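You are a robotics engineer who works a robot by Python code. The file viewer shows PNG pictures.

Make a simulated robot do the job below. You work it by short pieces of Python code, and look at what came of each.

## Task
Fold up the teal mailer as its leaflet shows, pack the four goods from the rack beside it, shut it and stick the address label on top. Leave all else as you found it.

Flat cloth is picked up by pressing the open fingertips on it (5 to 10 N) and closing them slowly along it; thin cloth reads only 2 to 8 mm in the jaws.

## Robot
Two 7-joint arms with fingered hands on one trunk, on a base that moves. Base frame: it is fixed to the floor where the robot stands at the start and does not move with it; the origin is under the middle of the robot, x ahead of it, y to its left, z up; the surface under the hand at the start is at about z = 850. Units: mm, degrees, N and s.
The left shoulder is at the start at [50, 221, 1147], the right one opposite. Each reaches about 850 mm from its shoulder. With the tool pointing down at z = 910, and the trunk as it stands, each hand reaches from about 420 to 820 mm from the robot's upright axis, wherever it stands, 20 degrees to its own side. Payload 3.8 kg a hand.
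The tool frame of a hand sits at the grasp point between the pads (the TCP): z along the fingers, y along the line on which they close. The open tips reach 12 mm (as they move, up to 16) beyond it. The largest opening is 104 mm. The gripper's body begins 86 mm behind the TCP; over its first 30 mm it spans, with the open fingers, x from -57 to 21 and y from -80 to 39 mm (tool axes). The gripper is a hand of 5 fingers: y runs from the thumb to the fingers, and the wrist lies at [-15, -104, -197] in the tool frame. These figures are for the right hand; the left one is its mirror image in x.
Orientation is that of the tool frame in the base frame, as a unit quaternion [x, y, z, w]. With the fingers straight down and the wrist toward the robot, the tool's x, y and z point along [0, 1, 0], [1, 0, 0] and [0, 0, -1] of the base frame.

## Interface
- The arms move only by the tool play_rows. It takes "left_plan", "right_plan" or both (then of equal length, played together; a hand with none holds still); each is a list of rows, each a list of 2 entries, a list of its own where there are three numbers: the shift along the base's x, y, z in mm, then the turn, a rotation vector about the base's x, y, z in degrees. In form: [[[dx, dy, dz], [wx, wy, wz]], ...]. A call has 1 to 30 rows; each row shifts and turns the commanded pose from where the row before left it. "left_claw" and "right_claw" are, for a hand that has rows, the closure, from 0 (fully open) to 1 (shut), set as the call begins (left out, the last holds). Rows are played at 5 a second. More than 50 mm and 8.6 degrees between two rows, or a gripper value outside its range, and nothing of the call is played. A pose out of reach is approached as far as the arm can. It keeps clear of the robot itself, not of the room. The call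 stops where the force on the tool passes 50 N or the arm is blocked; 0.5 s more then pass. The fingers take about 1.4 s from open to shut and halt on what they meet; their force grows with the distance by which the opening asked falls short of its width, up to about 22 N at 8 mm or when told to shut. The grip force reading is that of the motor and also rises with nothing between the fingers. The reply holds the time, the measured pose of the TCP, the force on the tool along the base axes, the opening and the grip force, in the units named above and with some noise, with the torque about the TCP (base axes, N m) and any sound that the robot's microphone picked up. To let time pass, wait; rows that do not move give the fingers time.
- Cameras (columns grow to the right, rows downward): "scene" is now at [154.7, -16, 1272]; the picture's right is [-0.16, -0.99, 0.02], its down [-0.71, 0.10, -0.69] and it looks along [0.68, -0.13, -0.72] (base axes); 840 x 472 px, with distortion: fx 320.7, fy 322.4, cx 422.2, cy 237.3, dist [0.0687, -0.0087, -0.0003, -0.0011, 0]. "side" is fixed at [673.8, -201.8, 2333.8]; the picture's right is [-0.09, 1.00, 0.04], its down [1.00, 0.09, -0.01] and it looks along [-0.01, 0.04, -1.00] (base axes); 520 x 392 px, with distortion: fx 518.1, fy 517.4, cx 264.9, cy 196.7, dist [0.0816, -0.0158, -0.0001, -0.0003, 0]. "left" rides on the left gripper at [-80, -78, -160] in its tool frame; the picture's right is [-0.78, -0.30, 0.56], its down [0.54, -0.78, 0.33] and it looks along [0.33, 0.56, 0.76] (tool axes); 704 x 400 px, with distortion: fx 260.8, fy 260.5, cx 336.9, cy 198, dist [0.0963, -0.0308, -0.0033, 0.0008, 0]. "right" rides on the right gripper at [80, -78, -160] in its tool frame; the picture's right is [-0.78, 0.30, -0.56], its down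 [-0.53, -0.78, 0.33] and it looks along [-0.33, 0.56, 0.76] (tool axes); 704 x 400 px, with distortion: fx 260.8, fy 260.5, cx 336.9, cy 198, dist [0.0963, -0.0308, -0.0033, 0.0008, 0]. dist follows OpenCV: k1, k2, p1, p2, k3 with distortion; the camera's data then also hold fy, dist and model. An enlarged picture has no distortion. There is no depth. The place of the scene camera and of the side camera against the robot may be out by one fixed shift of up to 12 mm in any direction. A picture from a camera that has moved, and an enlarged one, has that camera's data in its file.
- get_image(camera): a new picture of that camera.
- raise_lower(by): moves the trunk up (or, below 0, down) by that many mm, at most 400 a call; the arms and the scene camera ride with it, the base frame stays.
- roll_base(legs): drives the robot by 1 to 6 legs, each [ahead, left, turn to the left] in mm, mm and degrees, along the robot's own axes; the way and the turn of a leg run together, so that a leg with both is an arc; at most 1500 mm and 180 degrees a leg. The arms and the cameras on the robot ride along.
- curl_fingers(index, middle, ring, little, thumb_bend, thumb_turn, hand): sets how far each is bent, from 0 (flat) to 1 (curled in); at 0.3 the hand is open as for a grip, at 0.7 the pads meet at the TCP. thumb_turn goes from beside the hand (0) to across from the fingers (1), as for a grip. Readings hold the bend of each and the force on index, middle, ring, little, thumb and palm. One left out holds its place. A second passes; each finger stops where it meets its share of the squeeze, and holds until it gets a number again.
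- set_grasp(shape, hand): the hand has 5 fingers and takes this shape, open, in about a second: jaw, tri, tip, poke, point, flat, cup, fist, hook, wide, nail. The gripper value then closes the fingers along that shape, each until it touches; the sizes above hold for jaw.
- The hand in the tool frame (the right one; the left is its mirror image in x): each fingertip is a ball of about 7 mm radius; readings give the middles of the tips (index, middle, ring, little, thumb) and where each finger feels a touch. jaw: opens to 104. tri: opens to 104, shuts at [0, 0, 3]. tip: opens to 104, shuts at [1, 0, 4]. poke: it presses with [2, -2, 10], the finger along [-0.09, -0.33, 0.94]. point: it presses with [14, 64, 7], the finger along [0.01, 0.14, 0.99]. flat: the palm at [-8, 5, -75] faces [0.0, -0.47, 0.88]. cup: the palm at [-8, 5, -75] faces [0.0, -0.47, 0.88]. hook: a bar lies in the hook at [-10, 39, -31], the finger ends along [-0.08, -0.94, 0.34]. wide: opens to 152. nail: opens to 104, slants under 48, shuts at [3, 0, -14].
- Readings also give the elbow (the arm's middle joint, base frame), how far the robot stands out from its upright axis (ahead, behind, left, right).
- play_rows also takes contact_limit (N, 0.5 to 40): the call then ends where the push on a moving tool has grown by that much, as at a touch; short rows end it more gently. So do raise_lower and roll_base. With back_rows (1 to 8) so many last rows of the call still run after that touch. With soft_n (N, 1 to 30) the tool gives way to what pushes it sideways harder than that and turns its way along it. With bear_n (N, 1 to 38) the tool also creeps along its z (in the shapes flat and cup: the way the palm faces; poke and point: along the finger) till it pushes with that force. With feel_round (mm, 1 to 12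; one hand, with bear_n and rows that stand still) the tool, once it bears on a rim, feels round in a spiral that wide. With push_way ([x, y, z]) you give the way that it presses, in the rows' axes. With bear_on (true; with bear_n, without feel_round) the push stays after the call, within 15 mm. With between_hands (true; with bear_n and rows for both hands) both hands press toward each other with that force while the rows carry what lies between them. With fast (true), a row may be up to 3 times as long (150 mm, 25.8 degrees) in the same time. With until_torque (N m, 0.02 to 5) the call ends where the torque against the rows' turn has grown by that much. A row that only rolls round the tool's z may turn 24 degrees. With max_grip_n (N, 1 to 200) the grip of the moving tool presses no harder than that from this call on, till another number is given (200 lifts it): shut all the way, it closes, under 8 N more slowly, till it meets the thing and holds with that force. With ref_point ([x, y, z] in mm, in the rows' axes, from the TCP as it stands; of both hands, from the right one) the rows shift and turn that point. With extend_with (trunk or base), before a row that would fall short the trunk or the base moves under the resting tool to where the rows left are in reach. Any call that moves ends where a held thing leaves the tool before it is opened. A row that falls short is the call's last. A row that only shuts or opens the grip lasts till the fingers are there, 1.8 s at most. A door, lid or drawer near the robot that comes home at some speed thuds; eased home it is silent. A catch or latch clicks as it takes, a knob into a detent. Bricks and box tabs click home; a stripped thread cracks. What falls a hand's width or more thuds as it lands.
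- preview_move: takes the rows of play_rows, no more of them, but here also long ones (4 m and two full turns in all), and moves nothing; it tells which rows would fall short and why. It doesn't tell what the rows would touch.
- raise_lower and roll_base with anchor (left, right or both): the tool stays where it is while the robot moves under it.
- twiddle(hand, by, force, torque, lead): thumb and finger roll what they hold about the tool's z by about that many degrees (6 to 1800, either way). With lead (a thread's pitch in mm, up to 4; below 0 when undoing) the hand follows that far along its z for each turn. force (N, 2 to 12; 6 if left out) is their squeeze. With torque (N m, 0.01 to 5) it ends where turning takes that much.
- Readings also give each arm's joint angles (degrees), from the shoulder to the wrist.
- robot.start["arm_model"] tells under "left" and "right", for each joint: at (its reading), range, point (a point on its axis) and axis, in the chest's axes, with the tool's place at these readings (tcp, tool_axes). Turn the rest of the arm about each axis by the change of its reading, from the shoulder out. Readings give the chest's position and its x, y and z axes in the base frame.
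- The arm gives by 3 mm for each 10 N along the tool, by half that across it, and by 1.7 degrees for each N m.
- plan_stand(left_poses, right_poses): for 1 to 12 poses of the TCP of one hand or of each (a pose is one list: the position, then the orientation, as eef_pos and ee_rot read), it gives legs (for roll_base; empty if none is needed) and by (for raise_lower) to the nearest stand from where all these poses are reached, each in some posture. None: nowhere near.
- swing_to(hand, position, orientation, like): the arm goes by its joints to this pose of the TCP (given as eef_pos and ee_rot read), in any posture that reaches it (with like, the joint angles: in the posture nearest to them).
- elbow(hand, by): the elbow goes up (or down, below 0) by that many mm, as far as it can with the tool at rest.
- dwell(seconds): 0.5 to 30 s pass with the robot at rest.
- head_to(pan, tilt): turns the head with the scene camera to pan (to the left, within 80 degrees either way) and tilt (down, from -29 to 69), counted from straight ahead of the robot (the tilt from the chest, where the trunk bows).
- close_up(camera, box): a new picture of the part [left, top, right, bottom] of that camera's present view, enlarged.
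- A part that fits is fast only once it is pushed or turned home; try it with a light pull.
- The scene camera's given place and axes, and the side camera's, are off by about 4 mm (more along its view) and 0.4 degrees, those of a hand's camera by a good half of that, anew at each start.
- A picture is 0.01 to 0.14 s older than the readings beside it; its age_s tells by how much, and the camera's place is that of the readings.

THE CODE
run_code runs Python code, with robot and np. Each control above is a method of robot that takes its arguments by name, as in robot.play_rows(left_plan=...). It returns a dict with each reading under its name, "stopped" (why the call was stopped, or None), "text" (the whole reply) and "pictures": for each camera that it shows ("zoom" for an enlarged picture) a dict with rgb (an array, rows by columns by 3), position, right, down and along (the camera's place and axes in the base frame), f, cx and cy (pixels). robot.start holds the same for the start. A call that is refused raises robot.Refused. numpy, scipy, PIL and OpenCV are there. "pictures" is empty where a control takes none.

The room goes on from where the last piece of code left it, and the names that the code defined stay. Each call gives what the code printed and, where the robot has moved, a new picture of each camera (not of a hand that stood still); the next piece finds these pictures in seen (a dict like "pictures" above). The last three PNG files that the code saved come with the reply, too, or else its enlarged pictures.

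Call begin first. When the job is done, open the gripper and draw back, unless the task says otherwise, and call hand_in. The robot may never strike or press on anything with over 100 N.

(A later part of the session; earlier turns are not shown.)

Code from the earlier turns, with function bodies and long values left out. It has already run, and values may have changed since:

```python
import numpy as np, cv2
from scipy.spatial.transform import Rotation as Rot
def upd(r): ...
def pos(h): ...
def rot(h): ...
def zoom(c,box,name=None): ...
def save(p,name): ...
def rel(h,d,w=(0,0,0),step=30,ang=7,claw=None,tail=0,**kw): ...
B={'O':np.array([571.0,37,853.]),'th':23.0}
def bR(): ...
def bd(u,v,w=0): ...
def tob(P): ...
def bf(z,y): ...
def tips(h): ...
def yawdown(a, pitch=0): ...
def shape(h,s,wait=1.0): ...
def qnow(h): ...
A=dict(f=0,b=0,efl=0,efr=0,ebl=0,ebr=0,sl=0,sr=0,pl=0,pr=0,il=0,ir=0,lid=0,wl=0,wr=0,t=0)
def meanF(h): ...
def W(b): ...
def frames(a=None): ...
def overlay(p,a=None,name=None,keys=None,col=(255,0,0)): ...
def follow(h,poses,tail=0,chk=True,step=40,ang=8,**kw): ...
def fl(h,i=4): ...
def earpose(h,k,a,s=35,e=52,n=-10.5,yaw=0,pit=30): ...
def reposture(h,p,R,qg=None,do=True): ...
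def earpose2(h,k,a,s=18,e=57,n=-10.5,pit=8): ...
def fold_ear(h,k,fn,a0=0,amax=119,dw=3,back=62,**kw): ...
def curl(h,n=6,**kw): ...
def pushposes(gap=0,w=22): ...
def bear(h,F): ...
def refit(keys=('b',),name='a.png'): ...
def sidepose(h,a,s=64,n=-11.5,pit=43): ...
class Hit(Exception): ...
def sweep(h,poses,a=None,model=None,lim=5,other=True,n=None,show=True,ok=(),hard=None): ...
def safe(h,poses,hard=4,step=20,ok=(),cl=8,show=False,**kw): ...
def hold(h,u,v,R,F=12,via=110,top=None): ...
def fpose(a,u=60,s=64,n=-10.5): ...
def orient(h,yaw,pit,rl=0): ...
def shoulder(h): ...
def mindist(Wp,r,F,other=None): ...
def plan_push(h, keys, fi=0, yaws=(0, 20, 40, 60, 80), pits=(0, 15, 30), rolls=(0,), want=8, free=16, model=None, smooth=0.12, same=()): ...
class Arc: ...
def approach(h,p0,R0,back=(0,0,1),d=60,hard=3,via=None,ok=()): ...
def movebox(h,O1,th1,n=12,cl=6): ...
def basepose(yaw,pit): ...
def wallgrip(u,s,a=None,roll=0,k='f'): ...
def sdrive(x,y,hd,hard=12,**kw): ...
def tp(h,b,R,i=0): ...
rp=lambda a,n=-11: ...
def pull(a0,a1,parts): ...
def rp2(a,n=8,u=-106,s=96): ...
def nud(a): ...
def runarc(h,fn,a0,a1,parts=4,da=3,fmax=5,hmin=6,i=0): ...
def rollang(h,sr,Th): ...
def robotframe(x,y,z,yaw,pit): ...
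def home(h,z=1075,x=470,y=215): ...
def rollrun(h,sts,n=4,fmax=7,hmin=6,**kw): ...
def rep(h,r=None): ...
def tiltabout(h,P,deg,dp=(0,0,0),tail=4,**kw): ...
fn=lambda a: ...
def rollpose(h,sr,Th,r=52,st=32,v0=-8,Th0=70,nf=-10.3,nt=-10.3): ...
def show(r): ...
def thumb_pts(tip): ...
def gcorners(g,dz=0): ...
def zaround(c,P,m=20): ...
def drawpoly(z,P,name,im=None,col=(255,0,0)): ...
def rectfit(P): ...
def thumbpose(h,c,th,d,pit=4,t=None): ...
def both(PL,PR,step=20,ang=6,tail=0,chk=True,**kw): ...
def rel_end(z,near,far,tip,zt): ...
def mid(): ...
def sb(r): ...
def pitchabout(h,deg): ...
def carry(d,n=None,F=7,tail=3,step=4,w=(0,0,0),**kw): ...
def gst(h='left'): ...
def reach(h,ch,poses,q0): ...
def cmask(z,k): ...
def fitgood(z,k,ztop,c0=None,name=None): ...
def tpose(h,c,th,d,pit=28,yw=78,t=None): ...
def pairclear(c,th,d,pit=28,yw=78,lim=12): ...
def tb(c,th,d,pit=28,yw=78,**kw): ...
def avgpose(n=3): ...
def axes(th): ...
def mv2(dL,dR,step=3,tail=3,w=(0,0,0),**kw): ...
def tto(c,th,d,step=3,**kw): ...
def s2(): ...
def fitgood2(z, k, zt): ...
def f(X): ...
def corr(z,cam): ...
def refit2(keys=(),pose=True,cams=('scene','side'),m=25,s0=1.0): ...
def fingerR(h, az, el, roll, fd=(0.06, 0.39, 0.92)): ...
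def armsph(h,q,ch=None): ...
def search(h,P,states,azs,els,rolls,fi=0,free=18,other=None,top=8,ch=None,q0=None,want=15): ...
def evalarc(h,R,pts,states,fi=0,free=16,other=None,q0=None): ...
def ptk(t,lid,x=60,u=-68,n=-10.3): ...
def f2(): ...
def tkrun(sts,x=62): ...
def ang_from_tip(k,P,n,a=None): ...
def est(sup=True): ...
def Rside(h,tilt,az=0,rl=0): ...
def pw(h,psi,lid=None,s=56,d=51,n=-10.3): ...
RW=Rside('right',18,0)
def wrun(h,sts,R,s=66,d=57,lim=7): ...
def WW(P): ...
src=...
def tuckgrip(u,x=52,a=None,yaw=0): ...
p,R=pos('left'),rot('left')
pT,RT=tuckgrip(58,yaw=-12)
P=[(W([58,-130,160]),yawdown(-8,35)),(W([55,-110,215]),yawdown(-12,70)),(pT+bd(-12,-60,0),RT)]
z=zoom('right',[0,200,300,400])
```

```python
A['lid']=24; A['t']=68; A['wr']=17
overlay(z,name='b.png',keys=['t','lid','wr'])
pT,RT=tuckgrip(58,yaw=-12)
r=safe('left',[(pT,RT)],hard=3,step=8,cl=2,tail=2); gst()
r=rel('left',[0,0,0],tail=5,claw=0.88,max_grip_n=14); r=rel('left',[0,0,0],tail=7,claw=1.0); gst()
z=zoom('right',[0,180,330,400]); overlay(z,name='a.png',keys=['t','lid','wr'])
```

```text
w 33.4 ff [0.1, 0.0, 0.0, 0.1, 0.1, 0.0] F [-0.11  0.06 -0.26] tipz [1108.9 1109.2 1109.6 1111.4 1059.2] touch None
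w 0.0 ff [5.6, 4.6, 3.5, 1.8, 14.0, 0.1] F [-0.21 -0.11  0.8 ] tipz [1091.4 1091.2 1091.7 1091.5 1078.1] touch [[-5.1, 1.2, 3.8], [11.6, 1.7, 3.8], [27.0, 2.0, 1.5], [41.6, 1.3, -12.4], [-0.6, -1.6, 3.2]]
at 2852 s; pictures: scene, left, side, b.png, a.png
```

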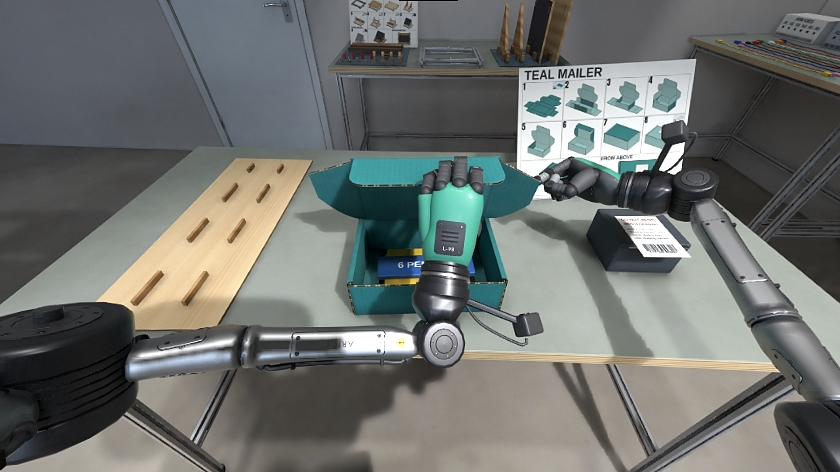

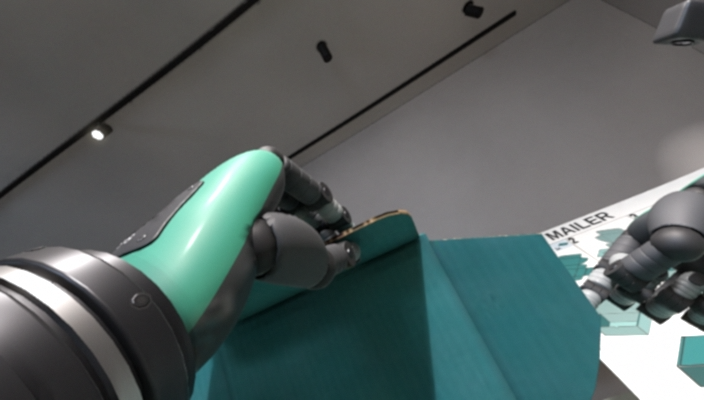

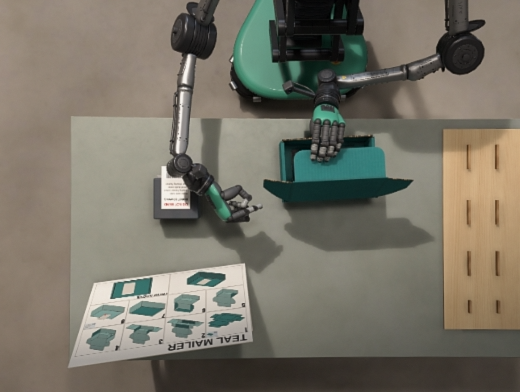

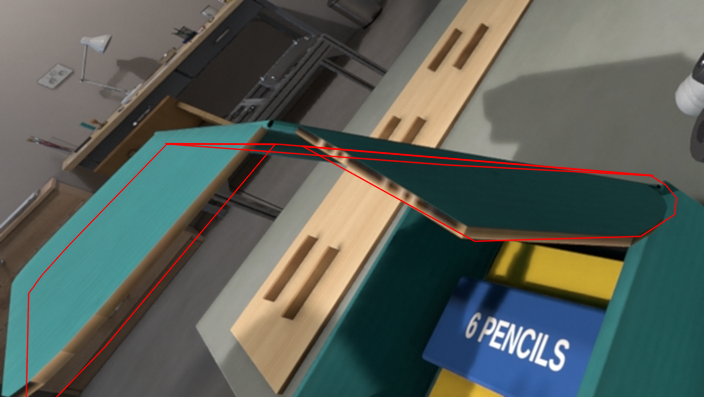

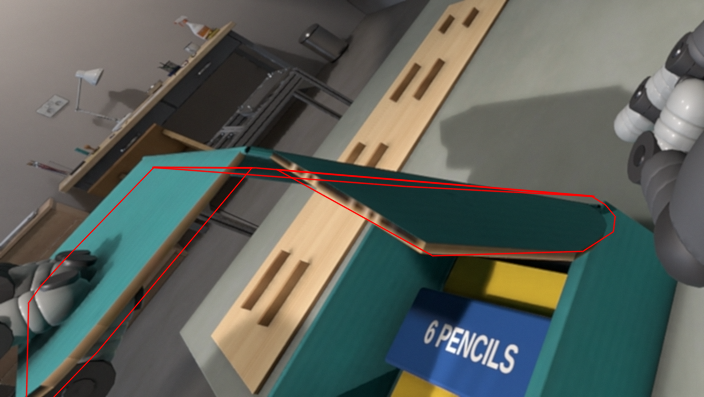

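```python
A['lid']=22.5; A['t']=69.5
rel('right',bd(22,12,0),step=10)
src='''
def lidturn(h,da,parts=4,fmax=5,hinge=None):
    H=W(frames()['lid'][0]) if hinge is None else hinge; p0,R0=pos(h),rot(h); ax=bd(1,0,0); l0=A['lid']
    for aa in np.array_split(np.linspace(0,da,int(abs(da)/1.5)+2)[1:],parts):
        P=[(H+Rot.from_rotvec(ax*a,degrees=True).apply(p0-H),Rot.from_rotvec(ax*a,degrees=True)*R0) for a in aa]
        r=follow(h,P,tail=3,contact_limit=fmax+1); A['lid']=l0+aa[-1]; print(round(A['lid'],1),fl(h,0))
        if r['stopped'] or np.linalg.norm(meanF(h))>fmax: raise Hit('halt')
'''
exec(src); open('lib41.py','w').write(src)
lidturn('left',-26)
Zs=refit2(['lid','wr'],s0=0.5)
```

```text
15.3 l tip [64.0, -1.0, 251.0] ff [4.8, 3.7, 3.3, 2.4, 13.9, 0.0] F [-0.1, -0.3, 0.5]
8.1 l tip [65.0, 23.0, 260.0] ff [4.9, 4.5, 3.7, 1.5, 14.5, 0.0] F [-0.9, -0.9, 0.1]
2.3 l tip [64.0, 41.0, 266.0] ff [4.9, 4.6, 3.5, 1.5, 13.9, 0.0] F [0.3, -0.5, 1.3]
-3.5 l tip [65.0, 63.0, 270.0] ff [4.2, 4.4, 3.8, 1.4, 13.5, 0.0] F [-1.4, -0.6, 0.9]
fit [573.6  22.7 853. ] 10.3 {'lid': -2.3, 'wr': 22.4} 41579 1s
at 2860 s; pictures: scene, right, left, side, a.png, b.png
```

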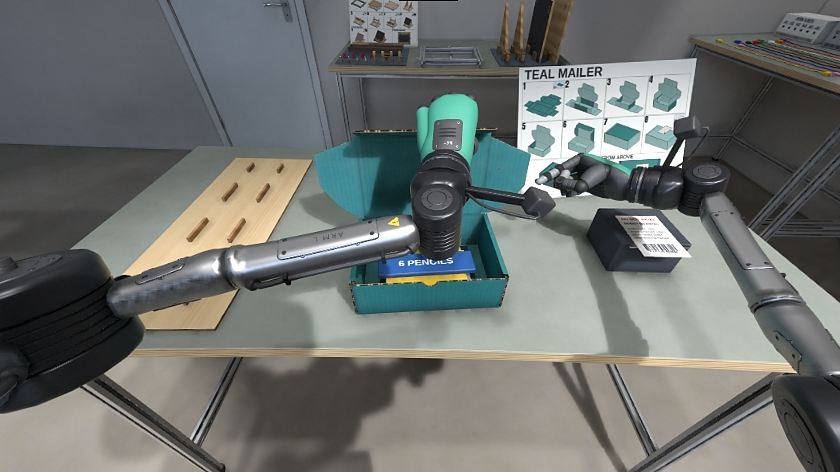

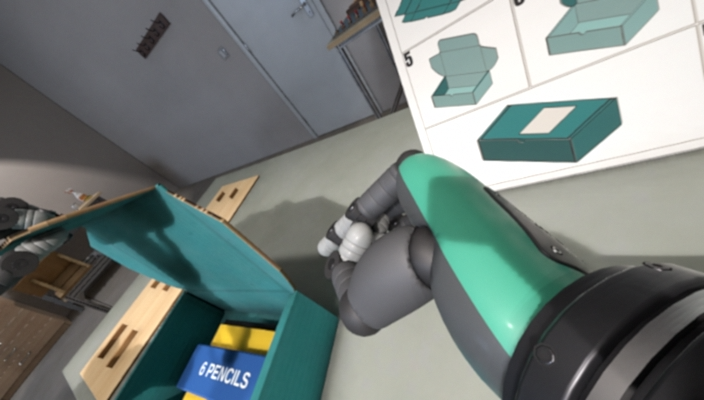

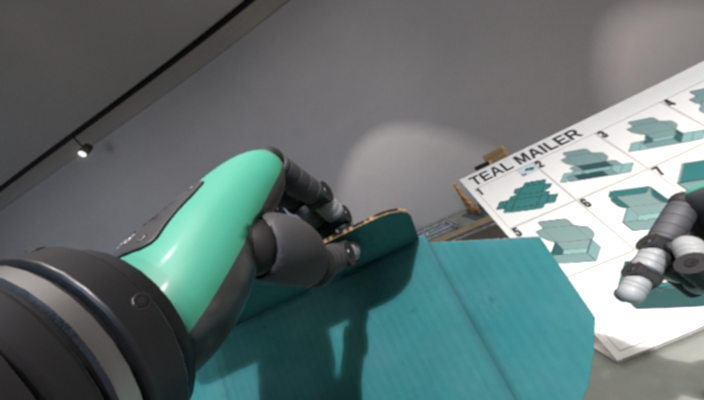

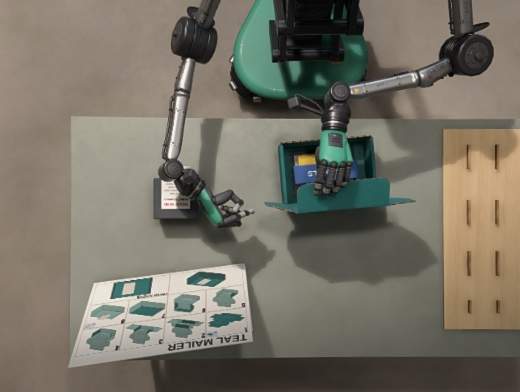

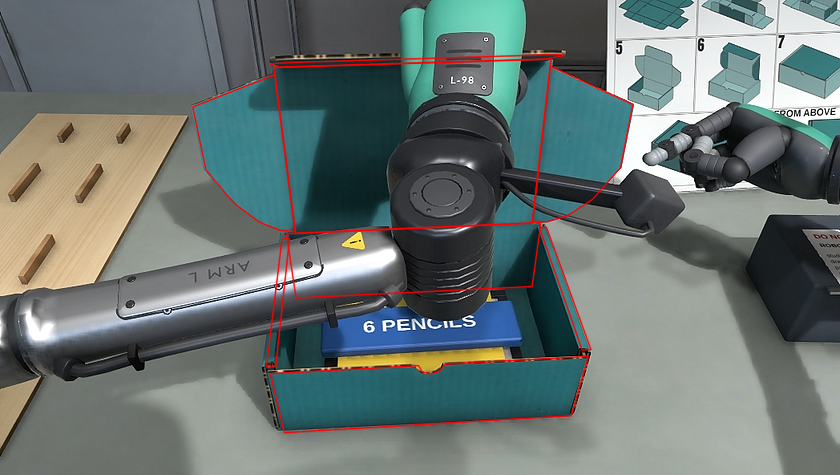

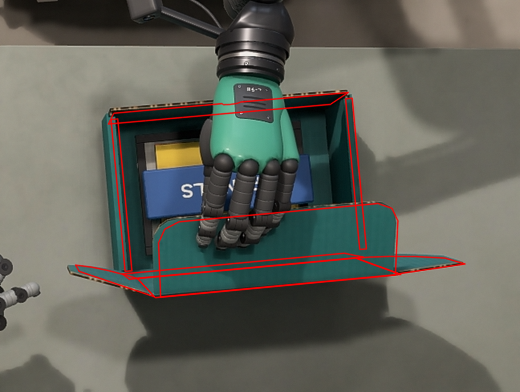

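```python
RW=Rside('right',18,0); P0=pw('right',13,s=85,d=61)
safe('right',[tp('right',P0+[25,6,0],RW),tp('right',P0,RW)],hard=1,step=10,cl=None,show=True,tail=1)
wrun('right',[(27,-2),(38,-2),(50,-1.5)],RW,s=85,d=61,lim=5)
A['wr']=42
Zs=refit2(['lid','wr'],s0=0.6); print(ang_from_tip('wr',tob(tips('right')[0]),-10.0))
```

```text
leg 0 ikerr 0.0 q [57, 26, -13, 47, 98, -67, 3] []
 leg 1 ikerr 0.0 q [53, 26, -14, 55, 97, -64, 8] []
27 -2    l tip [66.0, 57.0, 270.0] ff [4.5, 4.9, 3.2, 1.0, 13.3, 0.1] F [-0.9, -0.7, 0.9] | r tip [175.0, 76.0, 164.0] ff [0.8, 0.0, 0.0, 0.0, 0.0, 0.0] F [-0.1, 0.9, -0.4]
38 -2    l tip [66.0, 57.0, 270.0] ff [4.4, 4.8, 3.2, 0.9, 13.2, 0.1] F [-1.0, -0.8, 0.9] | r tip [169.0, 66.0, 167.0] ff [1.3, 0.0, 0.0, 0.1, 0.0, 0.0] F [0.8, 1.1, -0.8]
50 -1.5    l tip [66.0, 57.0, 270.0] ff [4.4, 5.4, 2.3, 1.6, 13.3, 0.1] F [-0.9, -1.5, 1.0] | r tip [160.0, 55.0, 167.0] ff [2.1, 0.1, 0.0, 0.0, 0.0, 0.0] F [1.1, 2.1, -0.3]
fit [574.7  22.7 853. ] 10.7 {'lid': -2.1, 'wr': 46.0} 40582 1s
(51.52164645273102, np.float64(83.76959233104564), np.float64(61.66777813123877))
at 2866 s; pictures: scene, right, side, a.png, b.png
```

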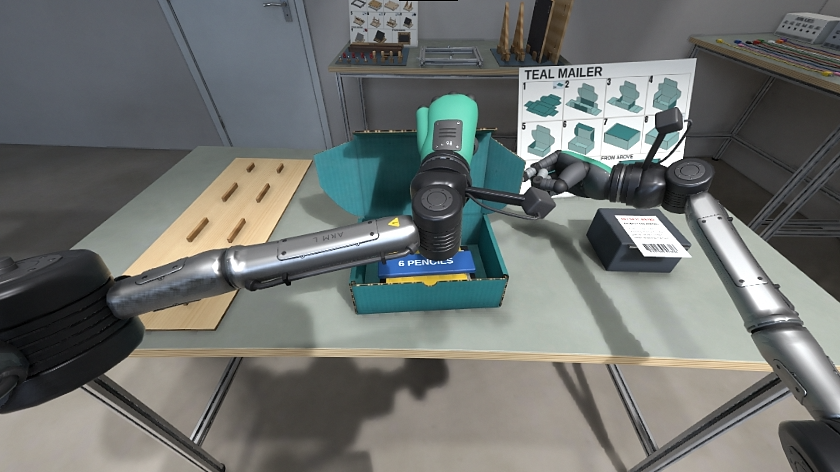

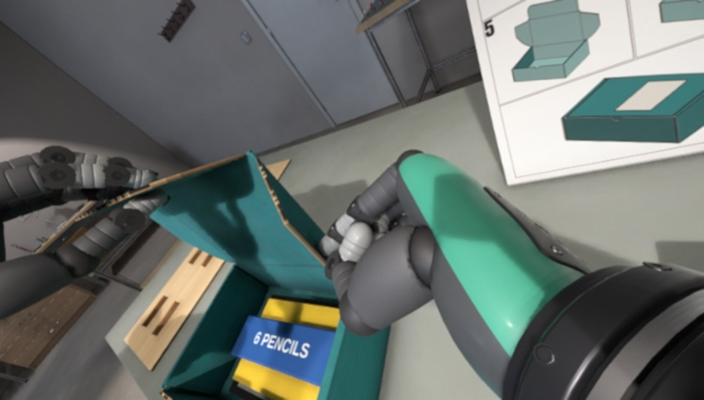

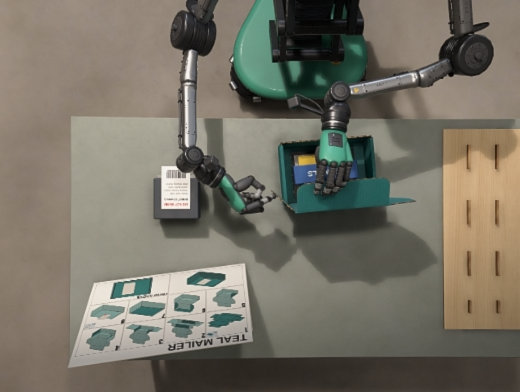

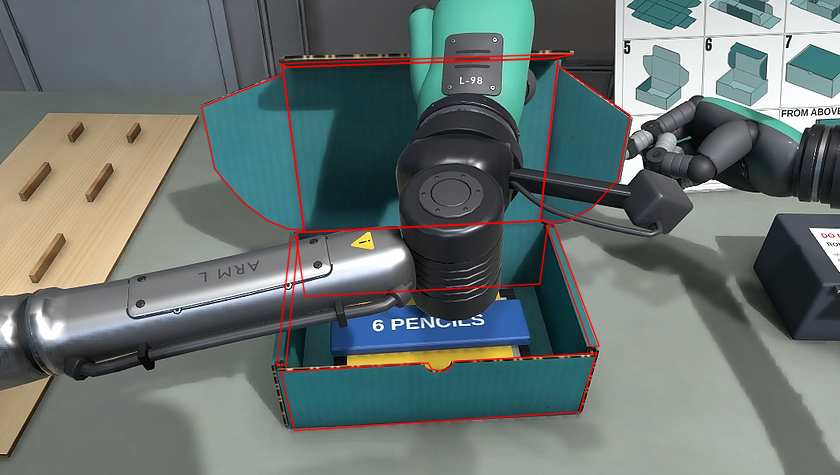

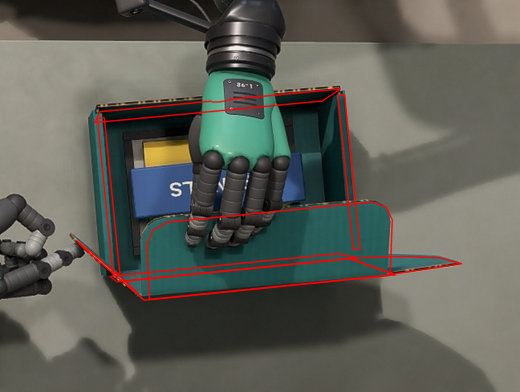

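```python
sweep('right',[tp('right',pw('right',a,-2,85,61),RW) for a in (70,100)],a={'wr':110},lim=20)
wrun('right',[(62,-2),(74,-2),(86,-2),(98,-2)],RW,s=85,d=61,lim=4)
A['wr']=94
Zs=refit2(['wr'],s0=0.5); print(ang_from_tip('wr',tob(tips('right')[0]),-10.0))
```

```text
leg 0 ikerr 0.0 q [40, 30, -12, 77, 95, -60, 19] []
 leg 1 ikerr 0.0 q [38, 29, -14, 83, 92, -57, 24] [(10.8, 'index', 'wr')]
62 -2    l tip [66.0, 54.0, 270.0] ff [4.8, 5.8, 2.2, 1.9, 13.9, 0.0] F [-0.7, -1.1, 1.3] | r tip [153.0, 45.0, 171.0] ff [1.6, 0.0, 0.1, 0.0, 0.0, 0.0] F [1.2, 1.4, -1.0]
74 -2    l tip [66.0, 55.0, 270.0] ff [4.1, 5.8, 2.3, 1.5, 13.5, 0.0] F [-0.9, -0.8, 0.9] | r tip [141.0, 41.0, 169.0] ff [2.1, 0.1, 0.0, 0.0, 0.0, 0.1] F [2.0, 0.8, 0.7]
86 -2    l tip [66.0, 55.0, 270.0] ff [4.2, 5.8, 2.2, 2.0, 13.6, 0.1] F [-0.9, -0.9, 0.7] | r tip [129.0, 32.0, 172.0] ff [1.3, 0.0, 0.1, 0.0, 0.0, 0.1] F [1.6, 0.4, 0.4]
98 -2    l tip [66.0, 55.0, 270.0] ff [4.2, 5.8, 2.2, 2.0, 13.6, 0.0] F [-1.0, -0.7, 0.8] | r tip [116.0, 36.0, 169.0] ff [1.4, 0.0, 0.1, 0.0, 0.0, 0.0] F [1.8, -0.3, 0.5]
fit [574.5  22.6 853. ] 10.7 {'wr': 101.3} 40852 0s
(97.62742849291695, np.float64(83.94746960460152), np.float64(58.35344459259061))
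at 2874 s; pictures: scene, right, side, a.png, b.png
```

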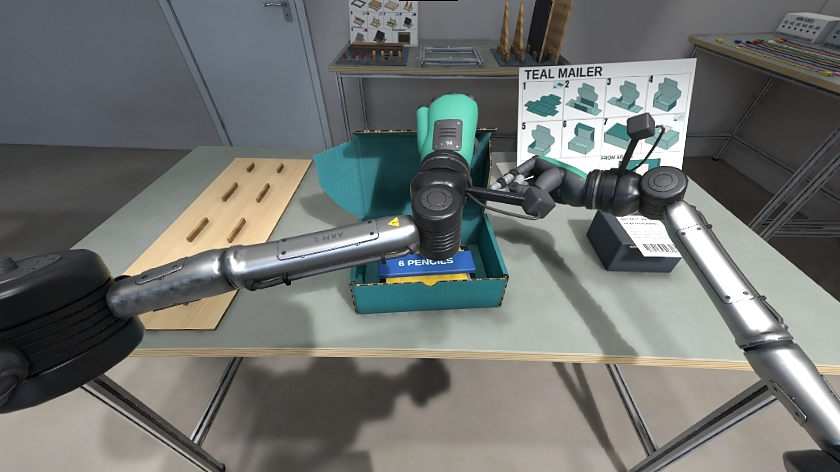

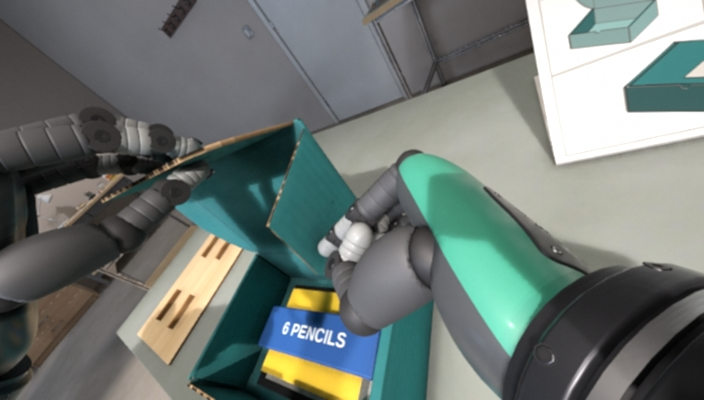

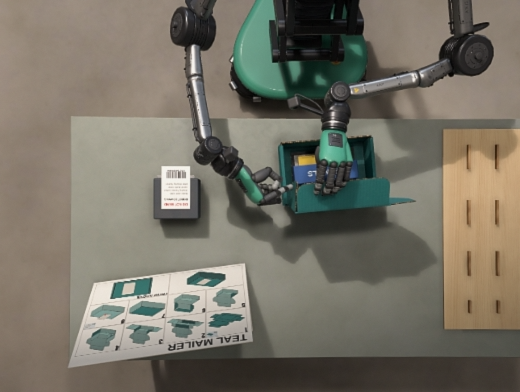

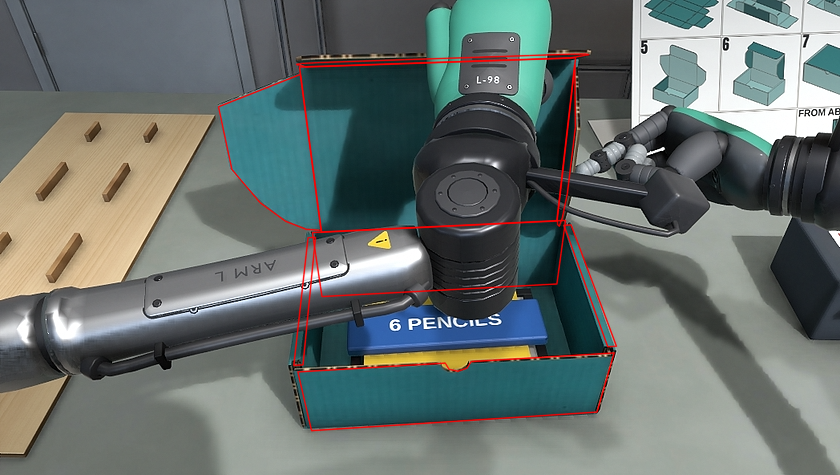

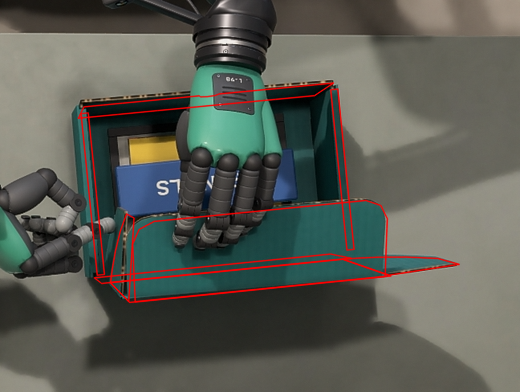

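```python
follow('right',[tp('right',pw('right',a,-2,85,61),RW) for a in (85,70,55)]+[tp('right',pw('right',55,-2,85,61)+[60,-10,15],RW)],step=8)
A['wr']=72
r=rel('left',[0,0,0],tail=6,claw=0.72); gst()
p,R=pos('left'),rot('left'); zt=R.apply([0,0,1])
safe('left',[(p-zt*55,R)],hard=3,step=12,cl=None,show=True)
safe('left',[(W([-60,-100,270]),yawdown(-25,60)),(W([-250,-50,230]),yawdown(-25,35))],hard=8,step=25,cl=None,show=True)
Zs=refit2(['lid','wr','wl','t'],s0=0.5)
```

```text
w 28.7 ff [0.0, 0.1, 0.0, 0.1, 0.0, 0.0] F [-0.19  0.07  0.28] tipz [1136.2 1133.2 1134.2 1140.1 1096. ] touch None
 leg 0 ikerr 0.0 q [74, 24, -78, 113, -25, -76, 88] []
 leg 0 ikerr 25.3 q [84, 57, -96, 140, -29, -65, 101] []
 leg 1 ikerr 30.1 q [130, 94, -124, 135, 42, -29, 49] []
Traceback (most recent call last):
  File "code288", line 6, in <module>
    safe('left',[(W([-60,-100,270]),yawdown(-25,60)),(W([-250,-50,230]),yawdown(-25,35))],hard=8,step=25,cl=None,show=True)
    ~~~~^^^^^^^^^^^^^^^^^^^^^^^^^^^^^^^^^^^^^^^^^^^^^^^^^^^^^^^^^^^^^^^^^^^^^^^^^^^^^^^^^^^^^^^^^^^^^^^^^^^^^^^^^^^^^^^^^^^
Short: left hand would fall short: row 6, 7, 8, 9 (row 6: joint 4 at its end (1 is at the shoulder); short by 8.0 mm and 1.0 degrees; another posture of the arm reaches the last pose; with extend_with the robot looks for a place from which the rows are in reach)
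at 2882 s; pictures: scene, right, left, side
```

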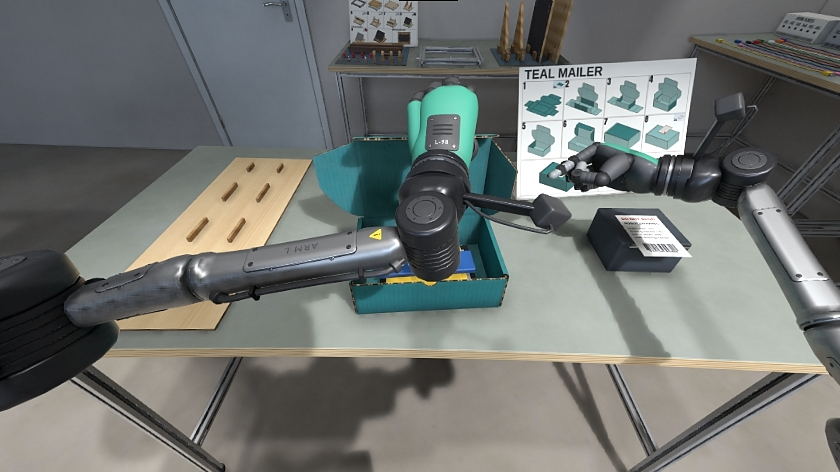

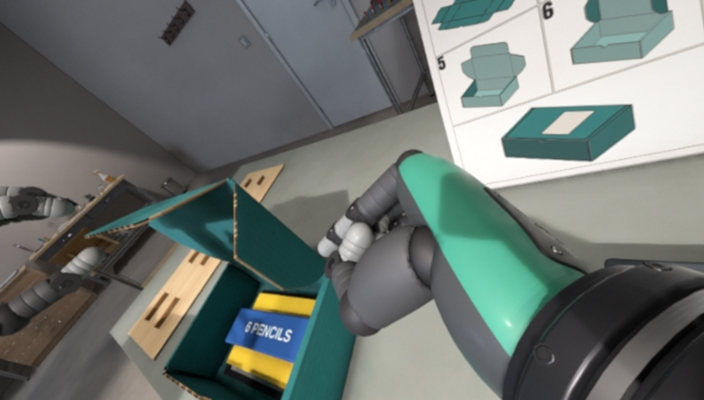

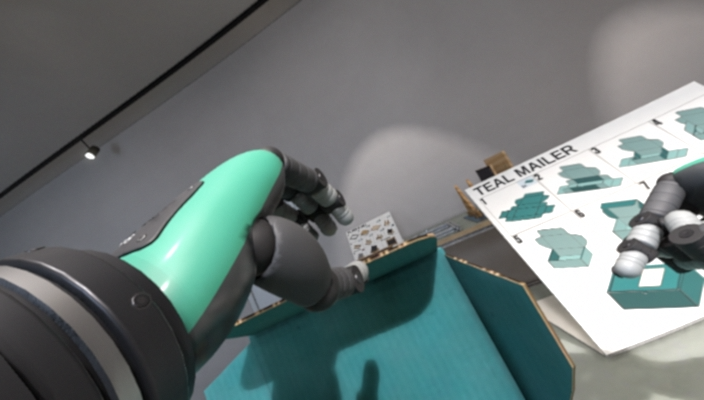

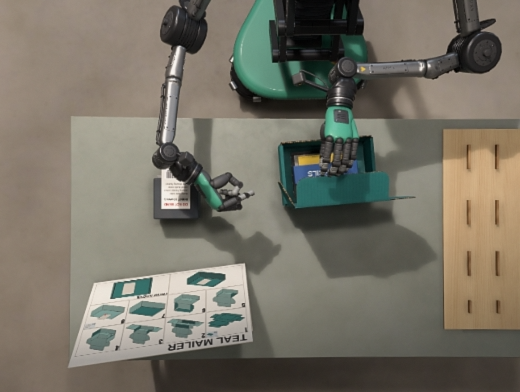

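```python
A['lid']=5; A['t']=70
sdrive(-70,-40,8,hard=8)
safe('left',[(W([-60,-85,270]),yawdown(-25,60)),(W([-250,-45,230]),yawdown(-30,35))],hard=8,step=25,cl=None,show=True)
shape('left','poke'); print(qnow('left').round())
Zs=refit2(['lid','wr','wl','t'],s0=0.5)
```

```text
base [-75.7, -41.1, 8.1] None stops so far: 1, the hardest at 53 N
 leg 0 ikerr 0.0 q [74, 50, -78, 125, -20, -50, 91] []
 leg 1 ikerr 0.0 q [106, 74, -102, 112, 60, -17, 34] []
[ 106.   74. -102.  112.   60.  -18.   34.]
fit [574.8  23.7 853. ] 10.0 {'lid': 3.0, 'wr': 67.0, 'wl': 3.7, 't': 87.5} 30337 1s
at 2889 s; pictures: scene, right, left, side, a.png, b.png
```

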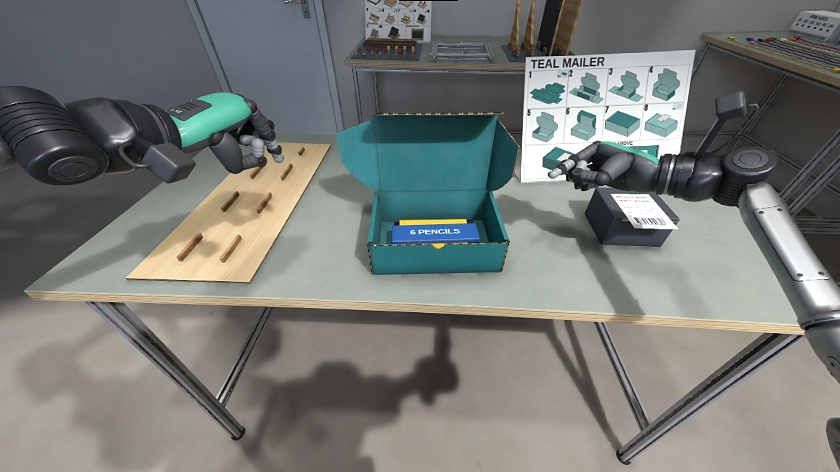

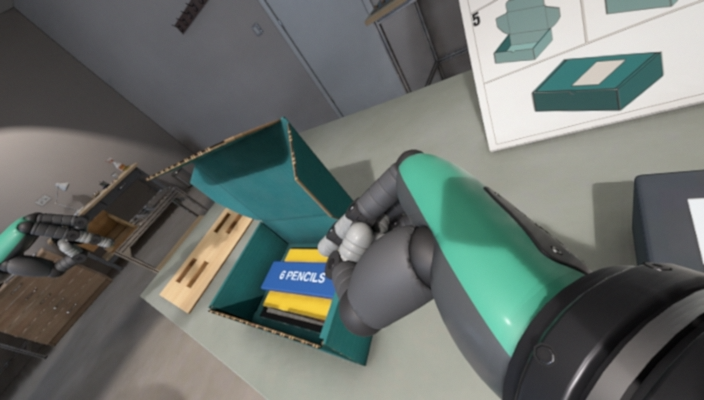

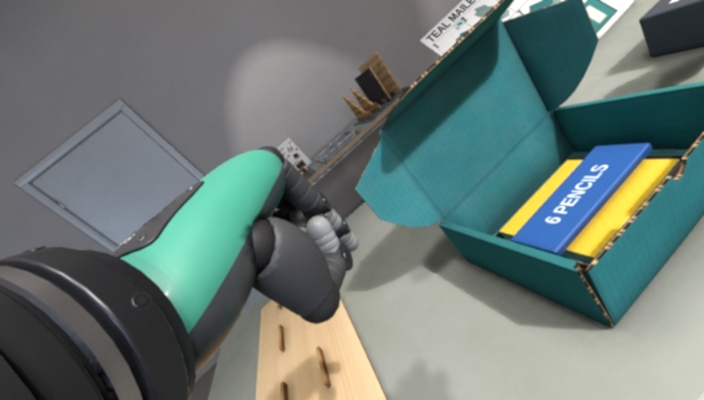

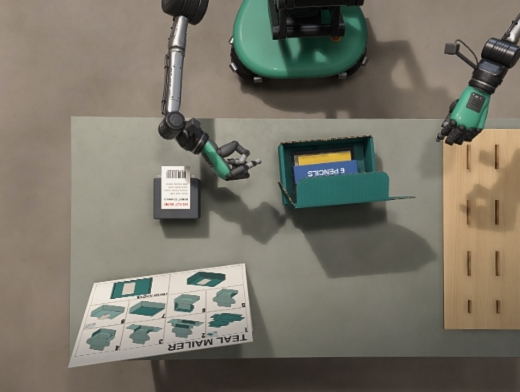

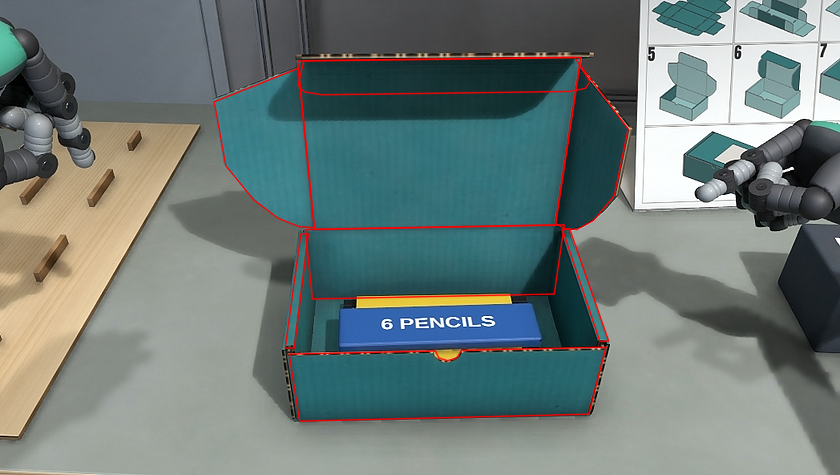

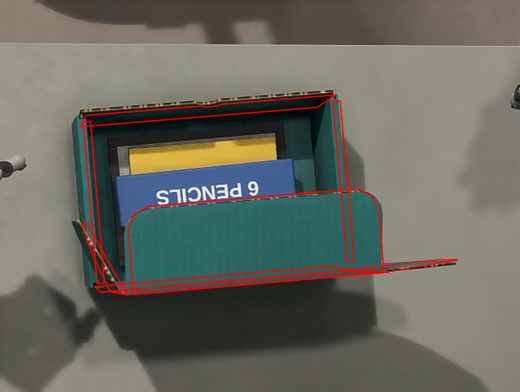

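```python
A['t']=72; A['wr']=65; A['wl']=0
shape('right','jaw'); rel('right',[0,0,0],tail=4,claw=0.68,max_grip_n=14)
RWl=Rside('left',18,0)
p,R=tp('left',np.array([-300,-10,200]),Rside('left',40,20)); reposture('left',p,R,qg=[35,35,-10,90,70,-60,30])
pT,RT=tuckgrip(-58,yaw=12)
P=[(W([250,-70,240]),yawdown(40,35)),(W([60,-100,280]),yawdown(25,55)),(pT-RT.apply([0,0,1])*95,RT)]
safe('right',P,hard=8,step=25,cl=None,show=True)
sdrive(-15,-15,10,hard=8); print(tob(pos('right')),tob(pT))
```

```text
q [38, 40, -6, 95, 59, -64, 49] err 0.0 near []
swung [ 45.  57. -25.  95.  71. -50.  57.]
 leg 0 ikerr 0.0 q [36, 47, -2, 96, 90, -61, -34] []
 leg 1 ikerr 0.0 q [23, 21, -11, 128, 28, -45, 5] []
 leg 2 ikerr 0.0 q [16, -17, -19, 113, -18, -19, 5] []
Traceback (most recent call last):
  File "code290", line 8, in <module>
    sdrive(-15,-15,10,hard=8); print(tob(pos('right')),tob(pT))
    ~~~~~~^^^^^^^^^^^^^^^^^^^
Hit: [('right', np.float64(4.5))]
at 2902 s; pictures: scene, right, left, side
```

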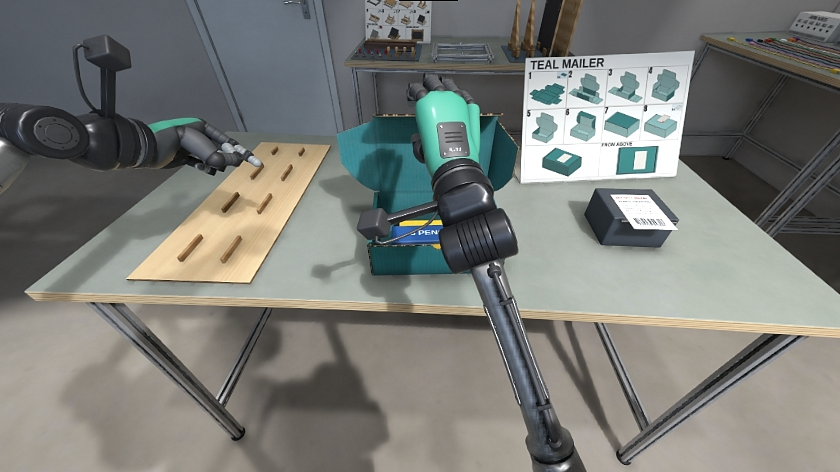

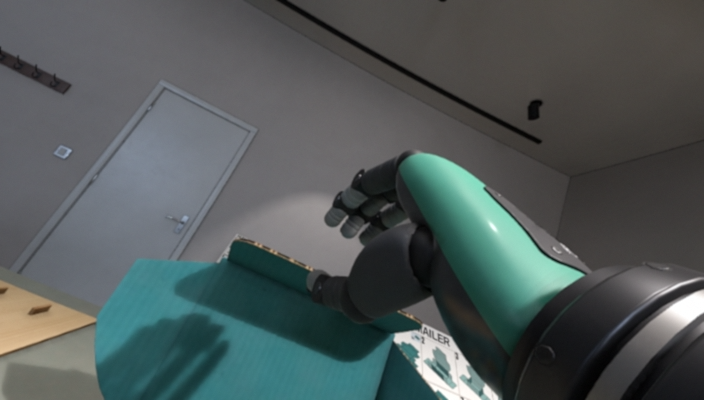

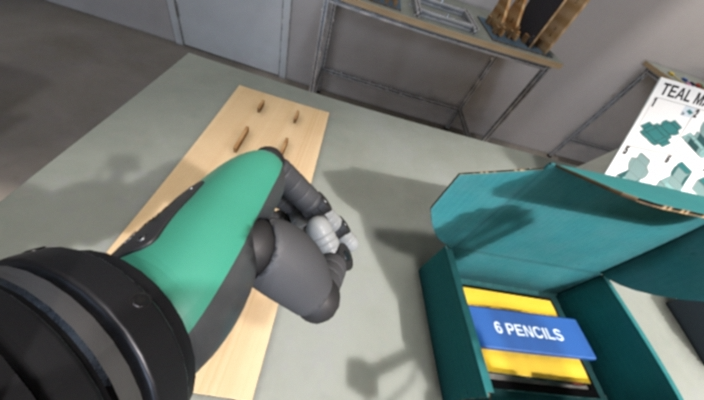

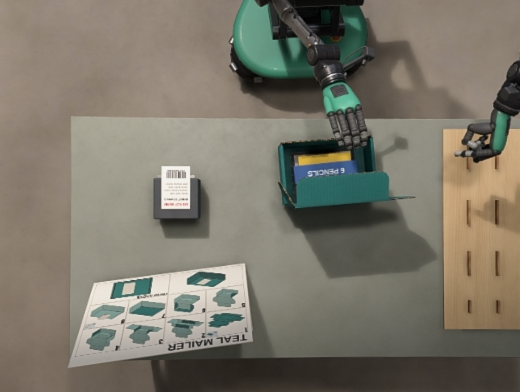

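```python
r=upd(robot.elbow(hand='right',by=90)); print(qnow('right').round(),r['right_elbow'])
safe('right',[(pos('right')+bd(25,-55,0),rot('right'))],hard=8,step=20,cl=None,show=True)
sdrive(-15,-15,10,hard=8)
safe('right',[(pT-RT.apply([0,0,1])*60,RT)],hard=5,step=20,cl=None,show=True,tail=1)
z=zoom('right',[150,120,480,380]); overlay(z,name='a.png',keys=['t','lid','wl']); z=zoom('left',[380,100,704,330]); overlay(z,name='b.png',keys=['t','lid','wl'])
```

```text
[ 49.  28. -56. 113. -44. -51.  83.] [204.0, -334.6, 1007.3]
 leg 0 ikerr 0.0 q [43, 36, -55, 126, -44, -55, 81] []
base [-12.6, -9.9, 10.1] None stops so far: 1, the hardest at 53 N
 leg 0 ikerr 0.0 q [44, 33, -55, 120, -47, -54, 83] []
at 2908 s; pictures: scene, right, left, side, a.png, b.png
```

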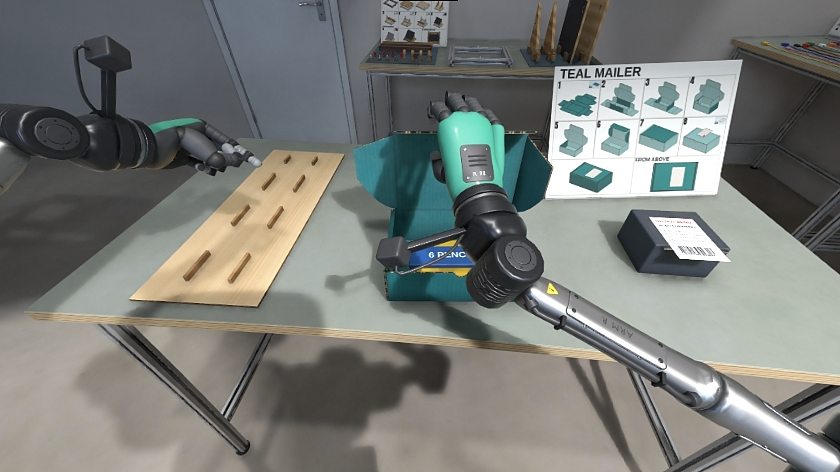

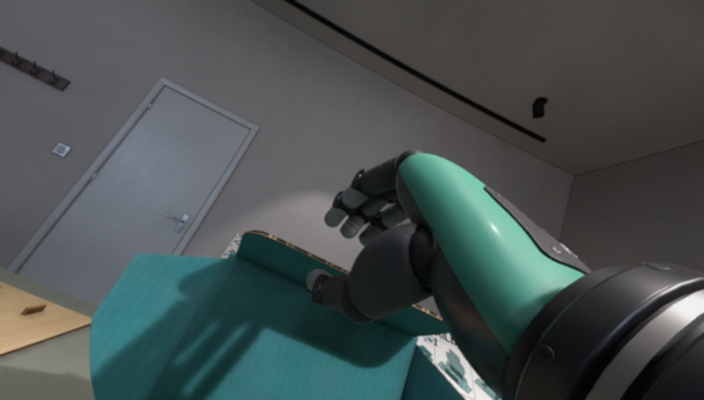

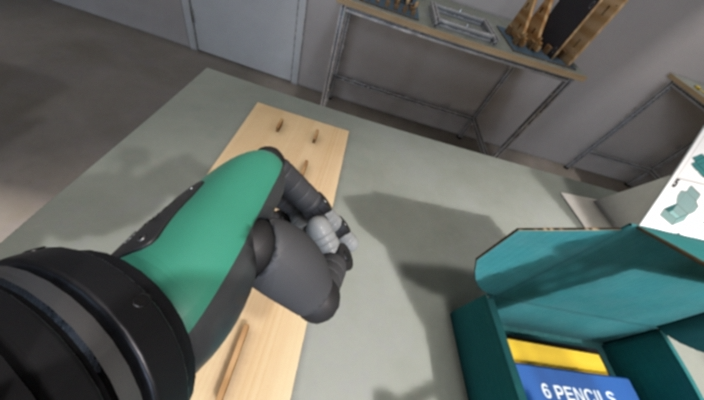

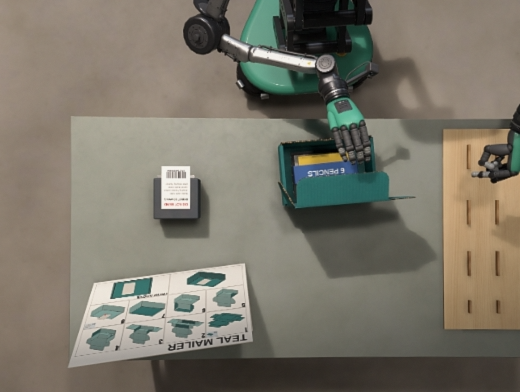

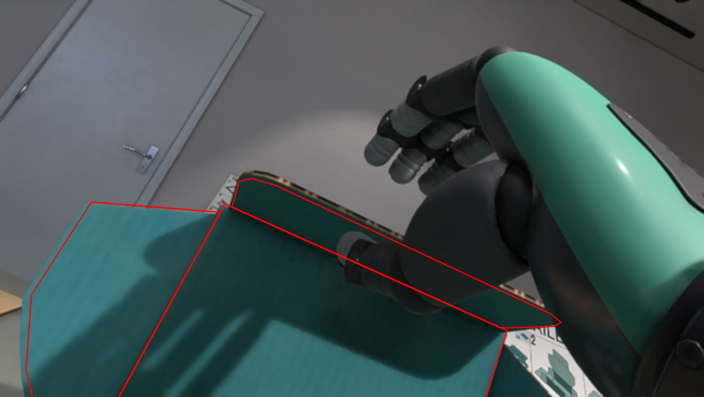

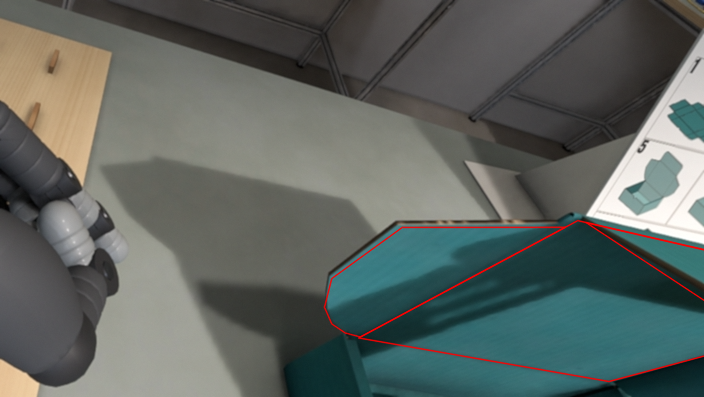

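```python
A['t']=71; pT,RT=tuckgrip(-58,yaw=12)
r=safe('right',[(pT,RT)],hard=3,step=8,cl=2,tail=2); gst('right')
r=rel('right',[0,0,0],tail=5,claw=0.88,max_grip_n=14); r=rel('right',[0,0,0],tail=7,claw=1.0); gst('right')
lidturn('right',-5,parts=1)
P0=pw('left',-8,s=85,d=60)
safe('left',[tp('left',P0+[-60,8,8],RWl),tp('left',P0,RWl)],hard=1,step=15,cl=None,show=True,tail=2)
Zs=refit2(['lid'],s0=0.5)
```

```text
w 33.6 ff [0.1, 0.1, 0.0, 0.0, 0.0, 0.0] F [ 0.47  0.15 -0.24] tipz [1132.4 1131.3 1131.6 1137.6 1086.3] touch None
w 0.0 ff [6.1, 2.4, 2.8, 2.3, 13.7, 0.0] F [-0.25  0.2   0.08] tipz [1116.3 1114.6 1114.6 1116.9 1104.2] touch [[7.2, 1.3, 2.5], [-10.8, 1.6, 2.6], [-27.6, 1.2, 1.2], [-42.9, 1.3, -12.8], [0.0, -1.9, 3.6]]
-2.0 r tip [-65.0, 57.0, 266.0] ff [5.5, 2.3, 3.4, 2.8, 14.1, 0.0] F [0.3, -0.5, 0.1]
 leg 0 ikerr 0.0 q [61, 24, -21, 45, 99, -58, 6] []
 leg 1 ikerr 0.0 q [56, 21, -24, 55, 95, -51, 13] [(3.5, 'thumb', 'wl')]
fit [573.4  24.  853. ] 10.4 {'lid': -1.9} 46127 0s
at 2920 s; pictures: scene, right, left, side, a.png, b.png
```

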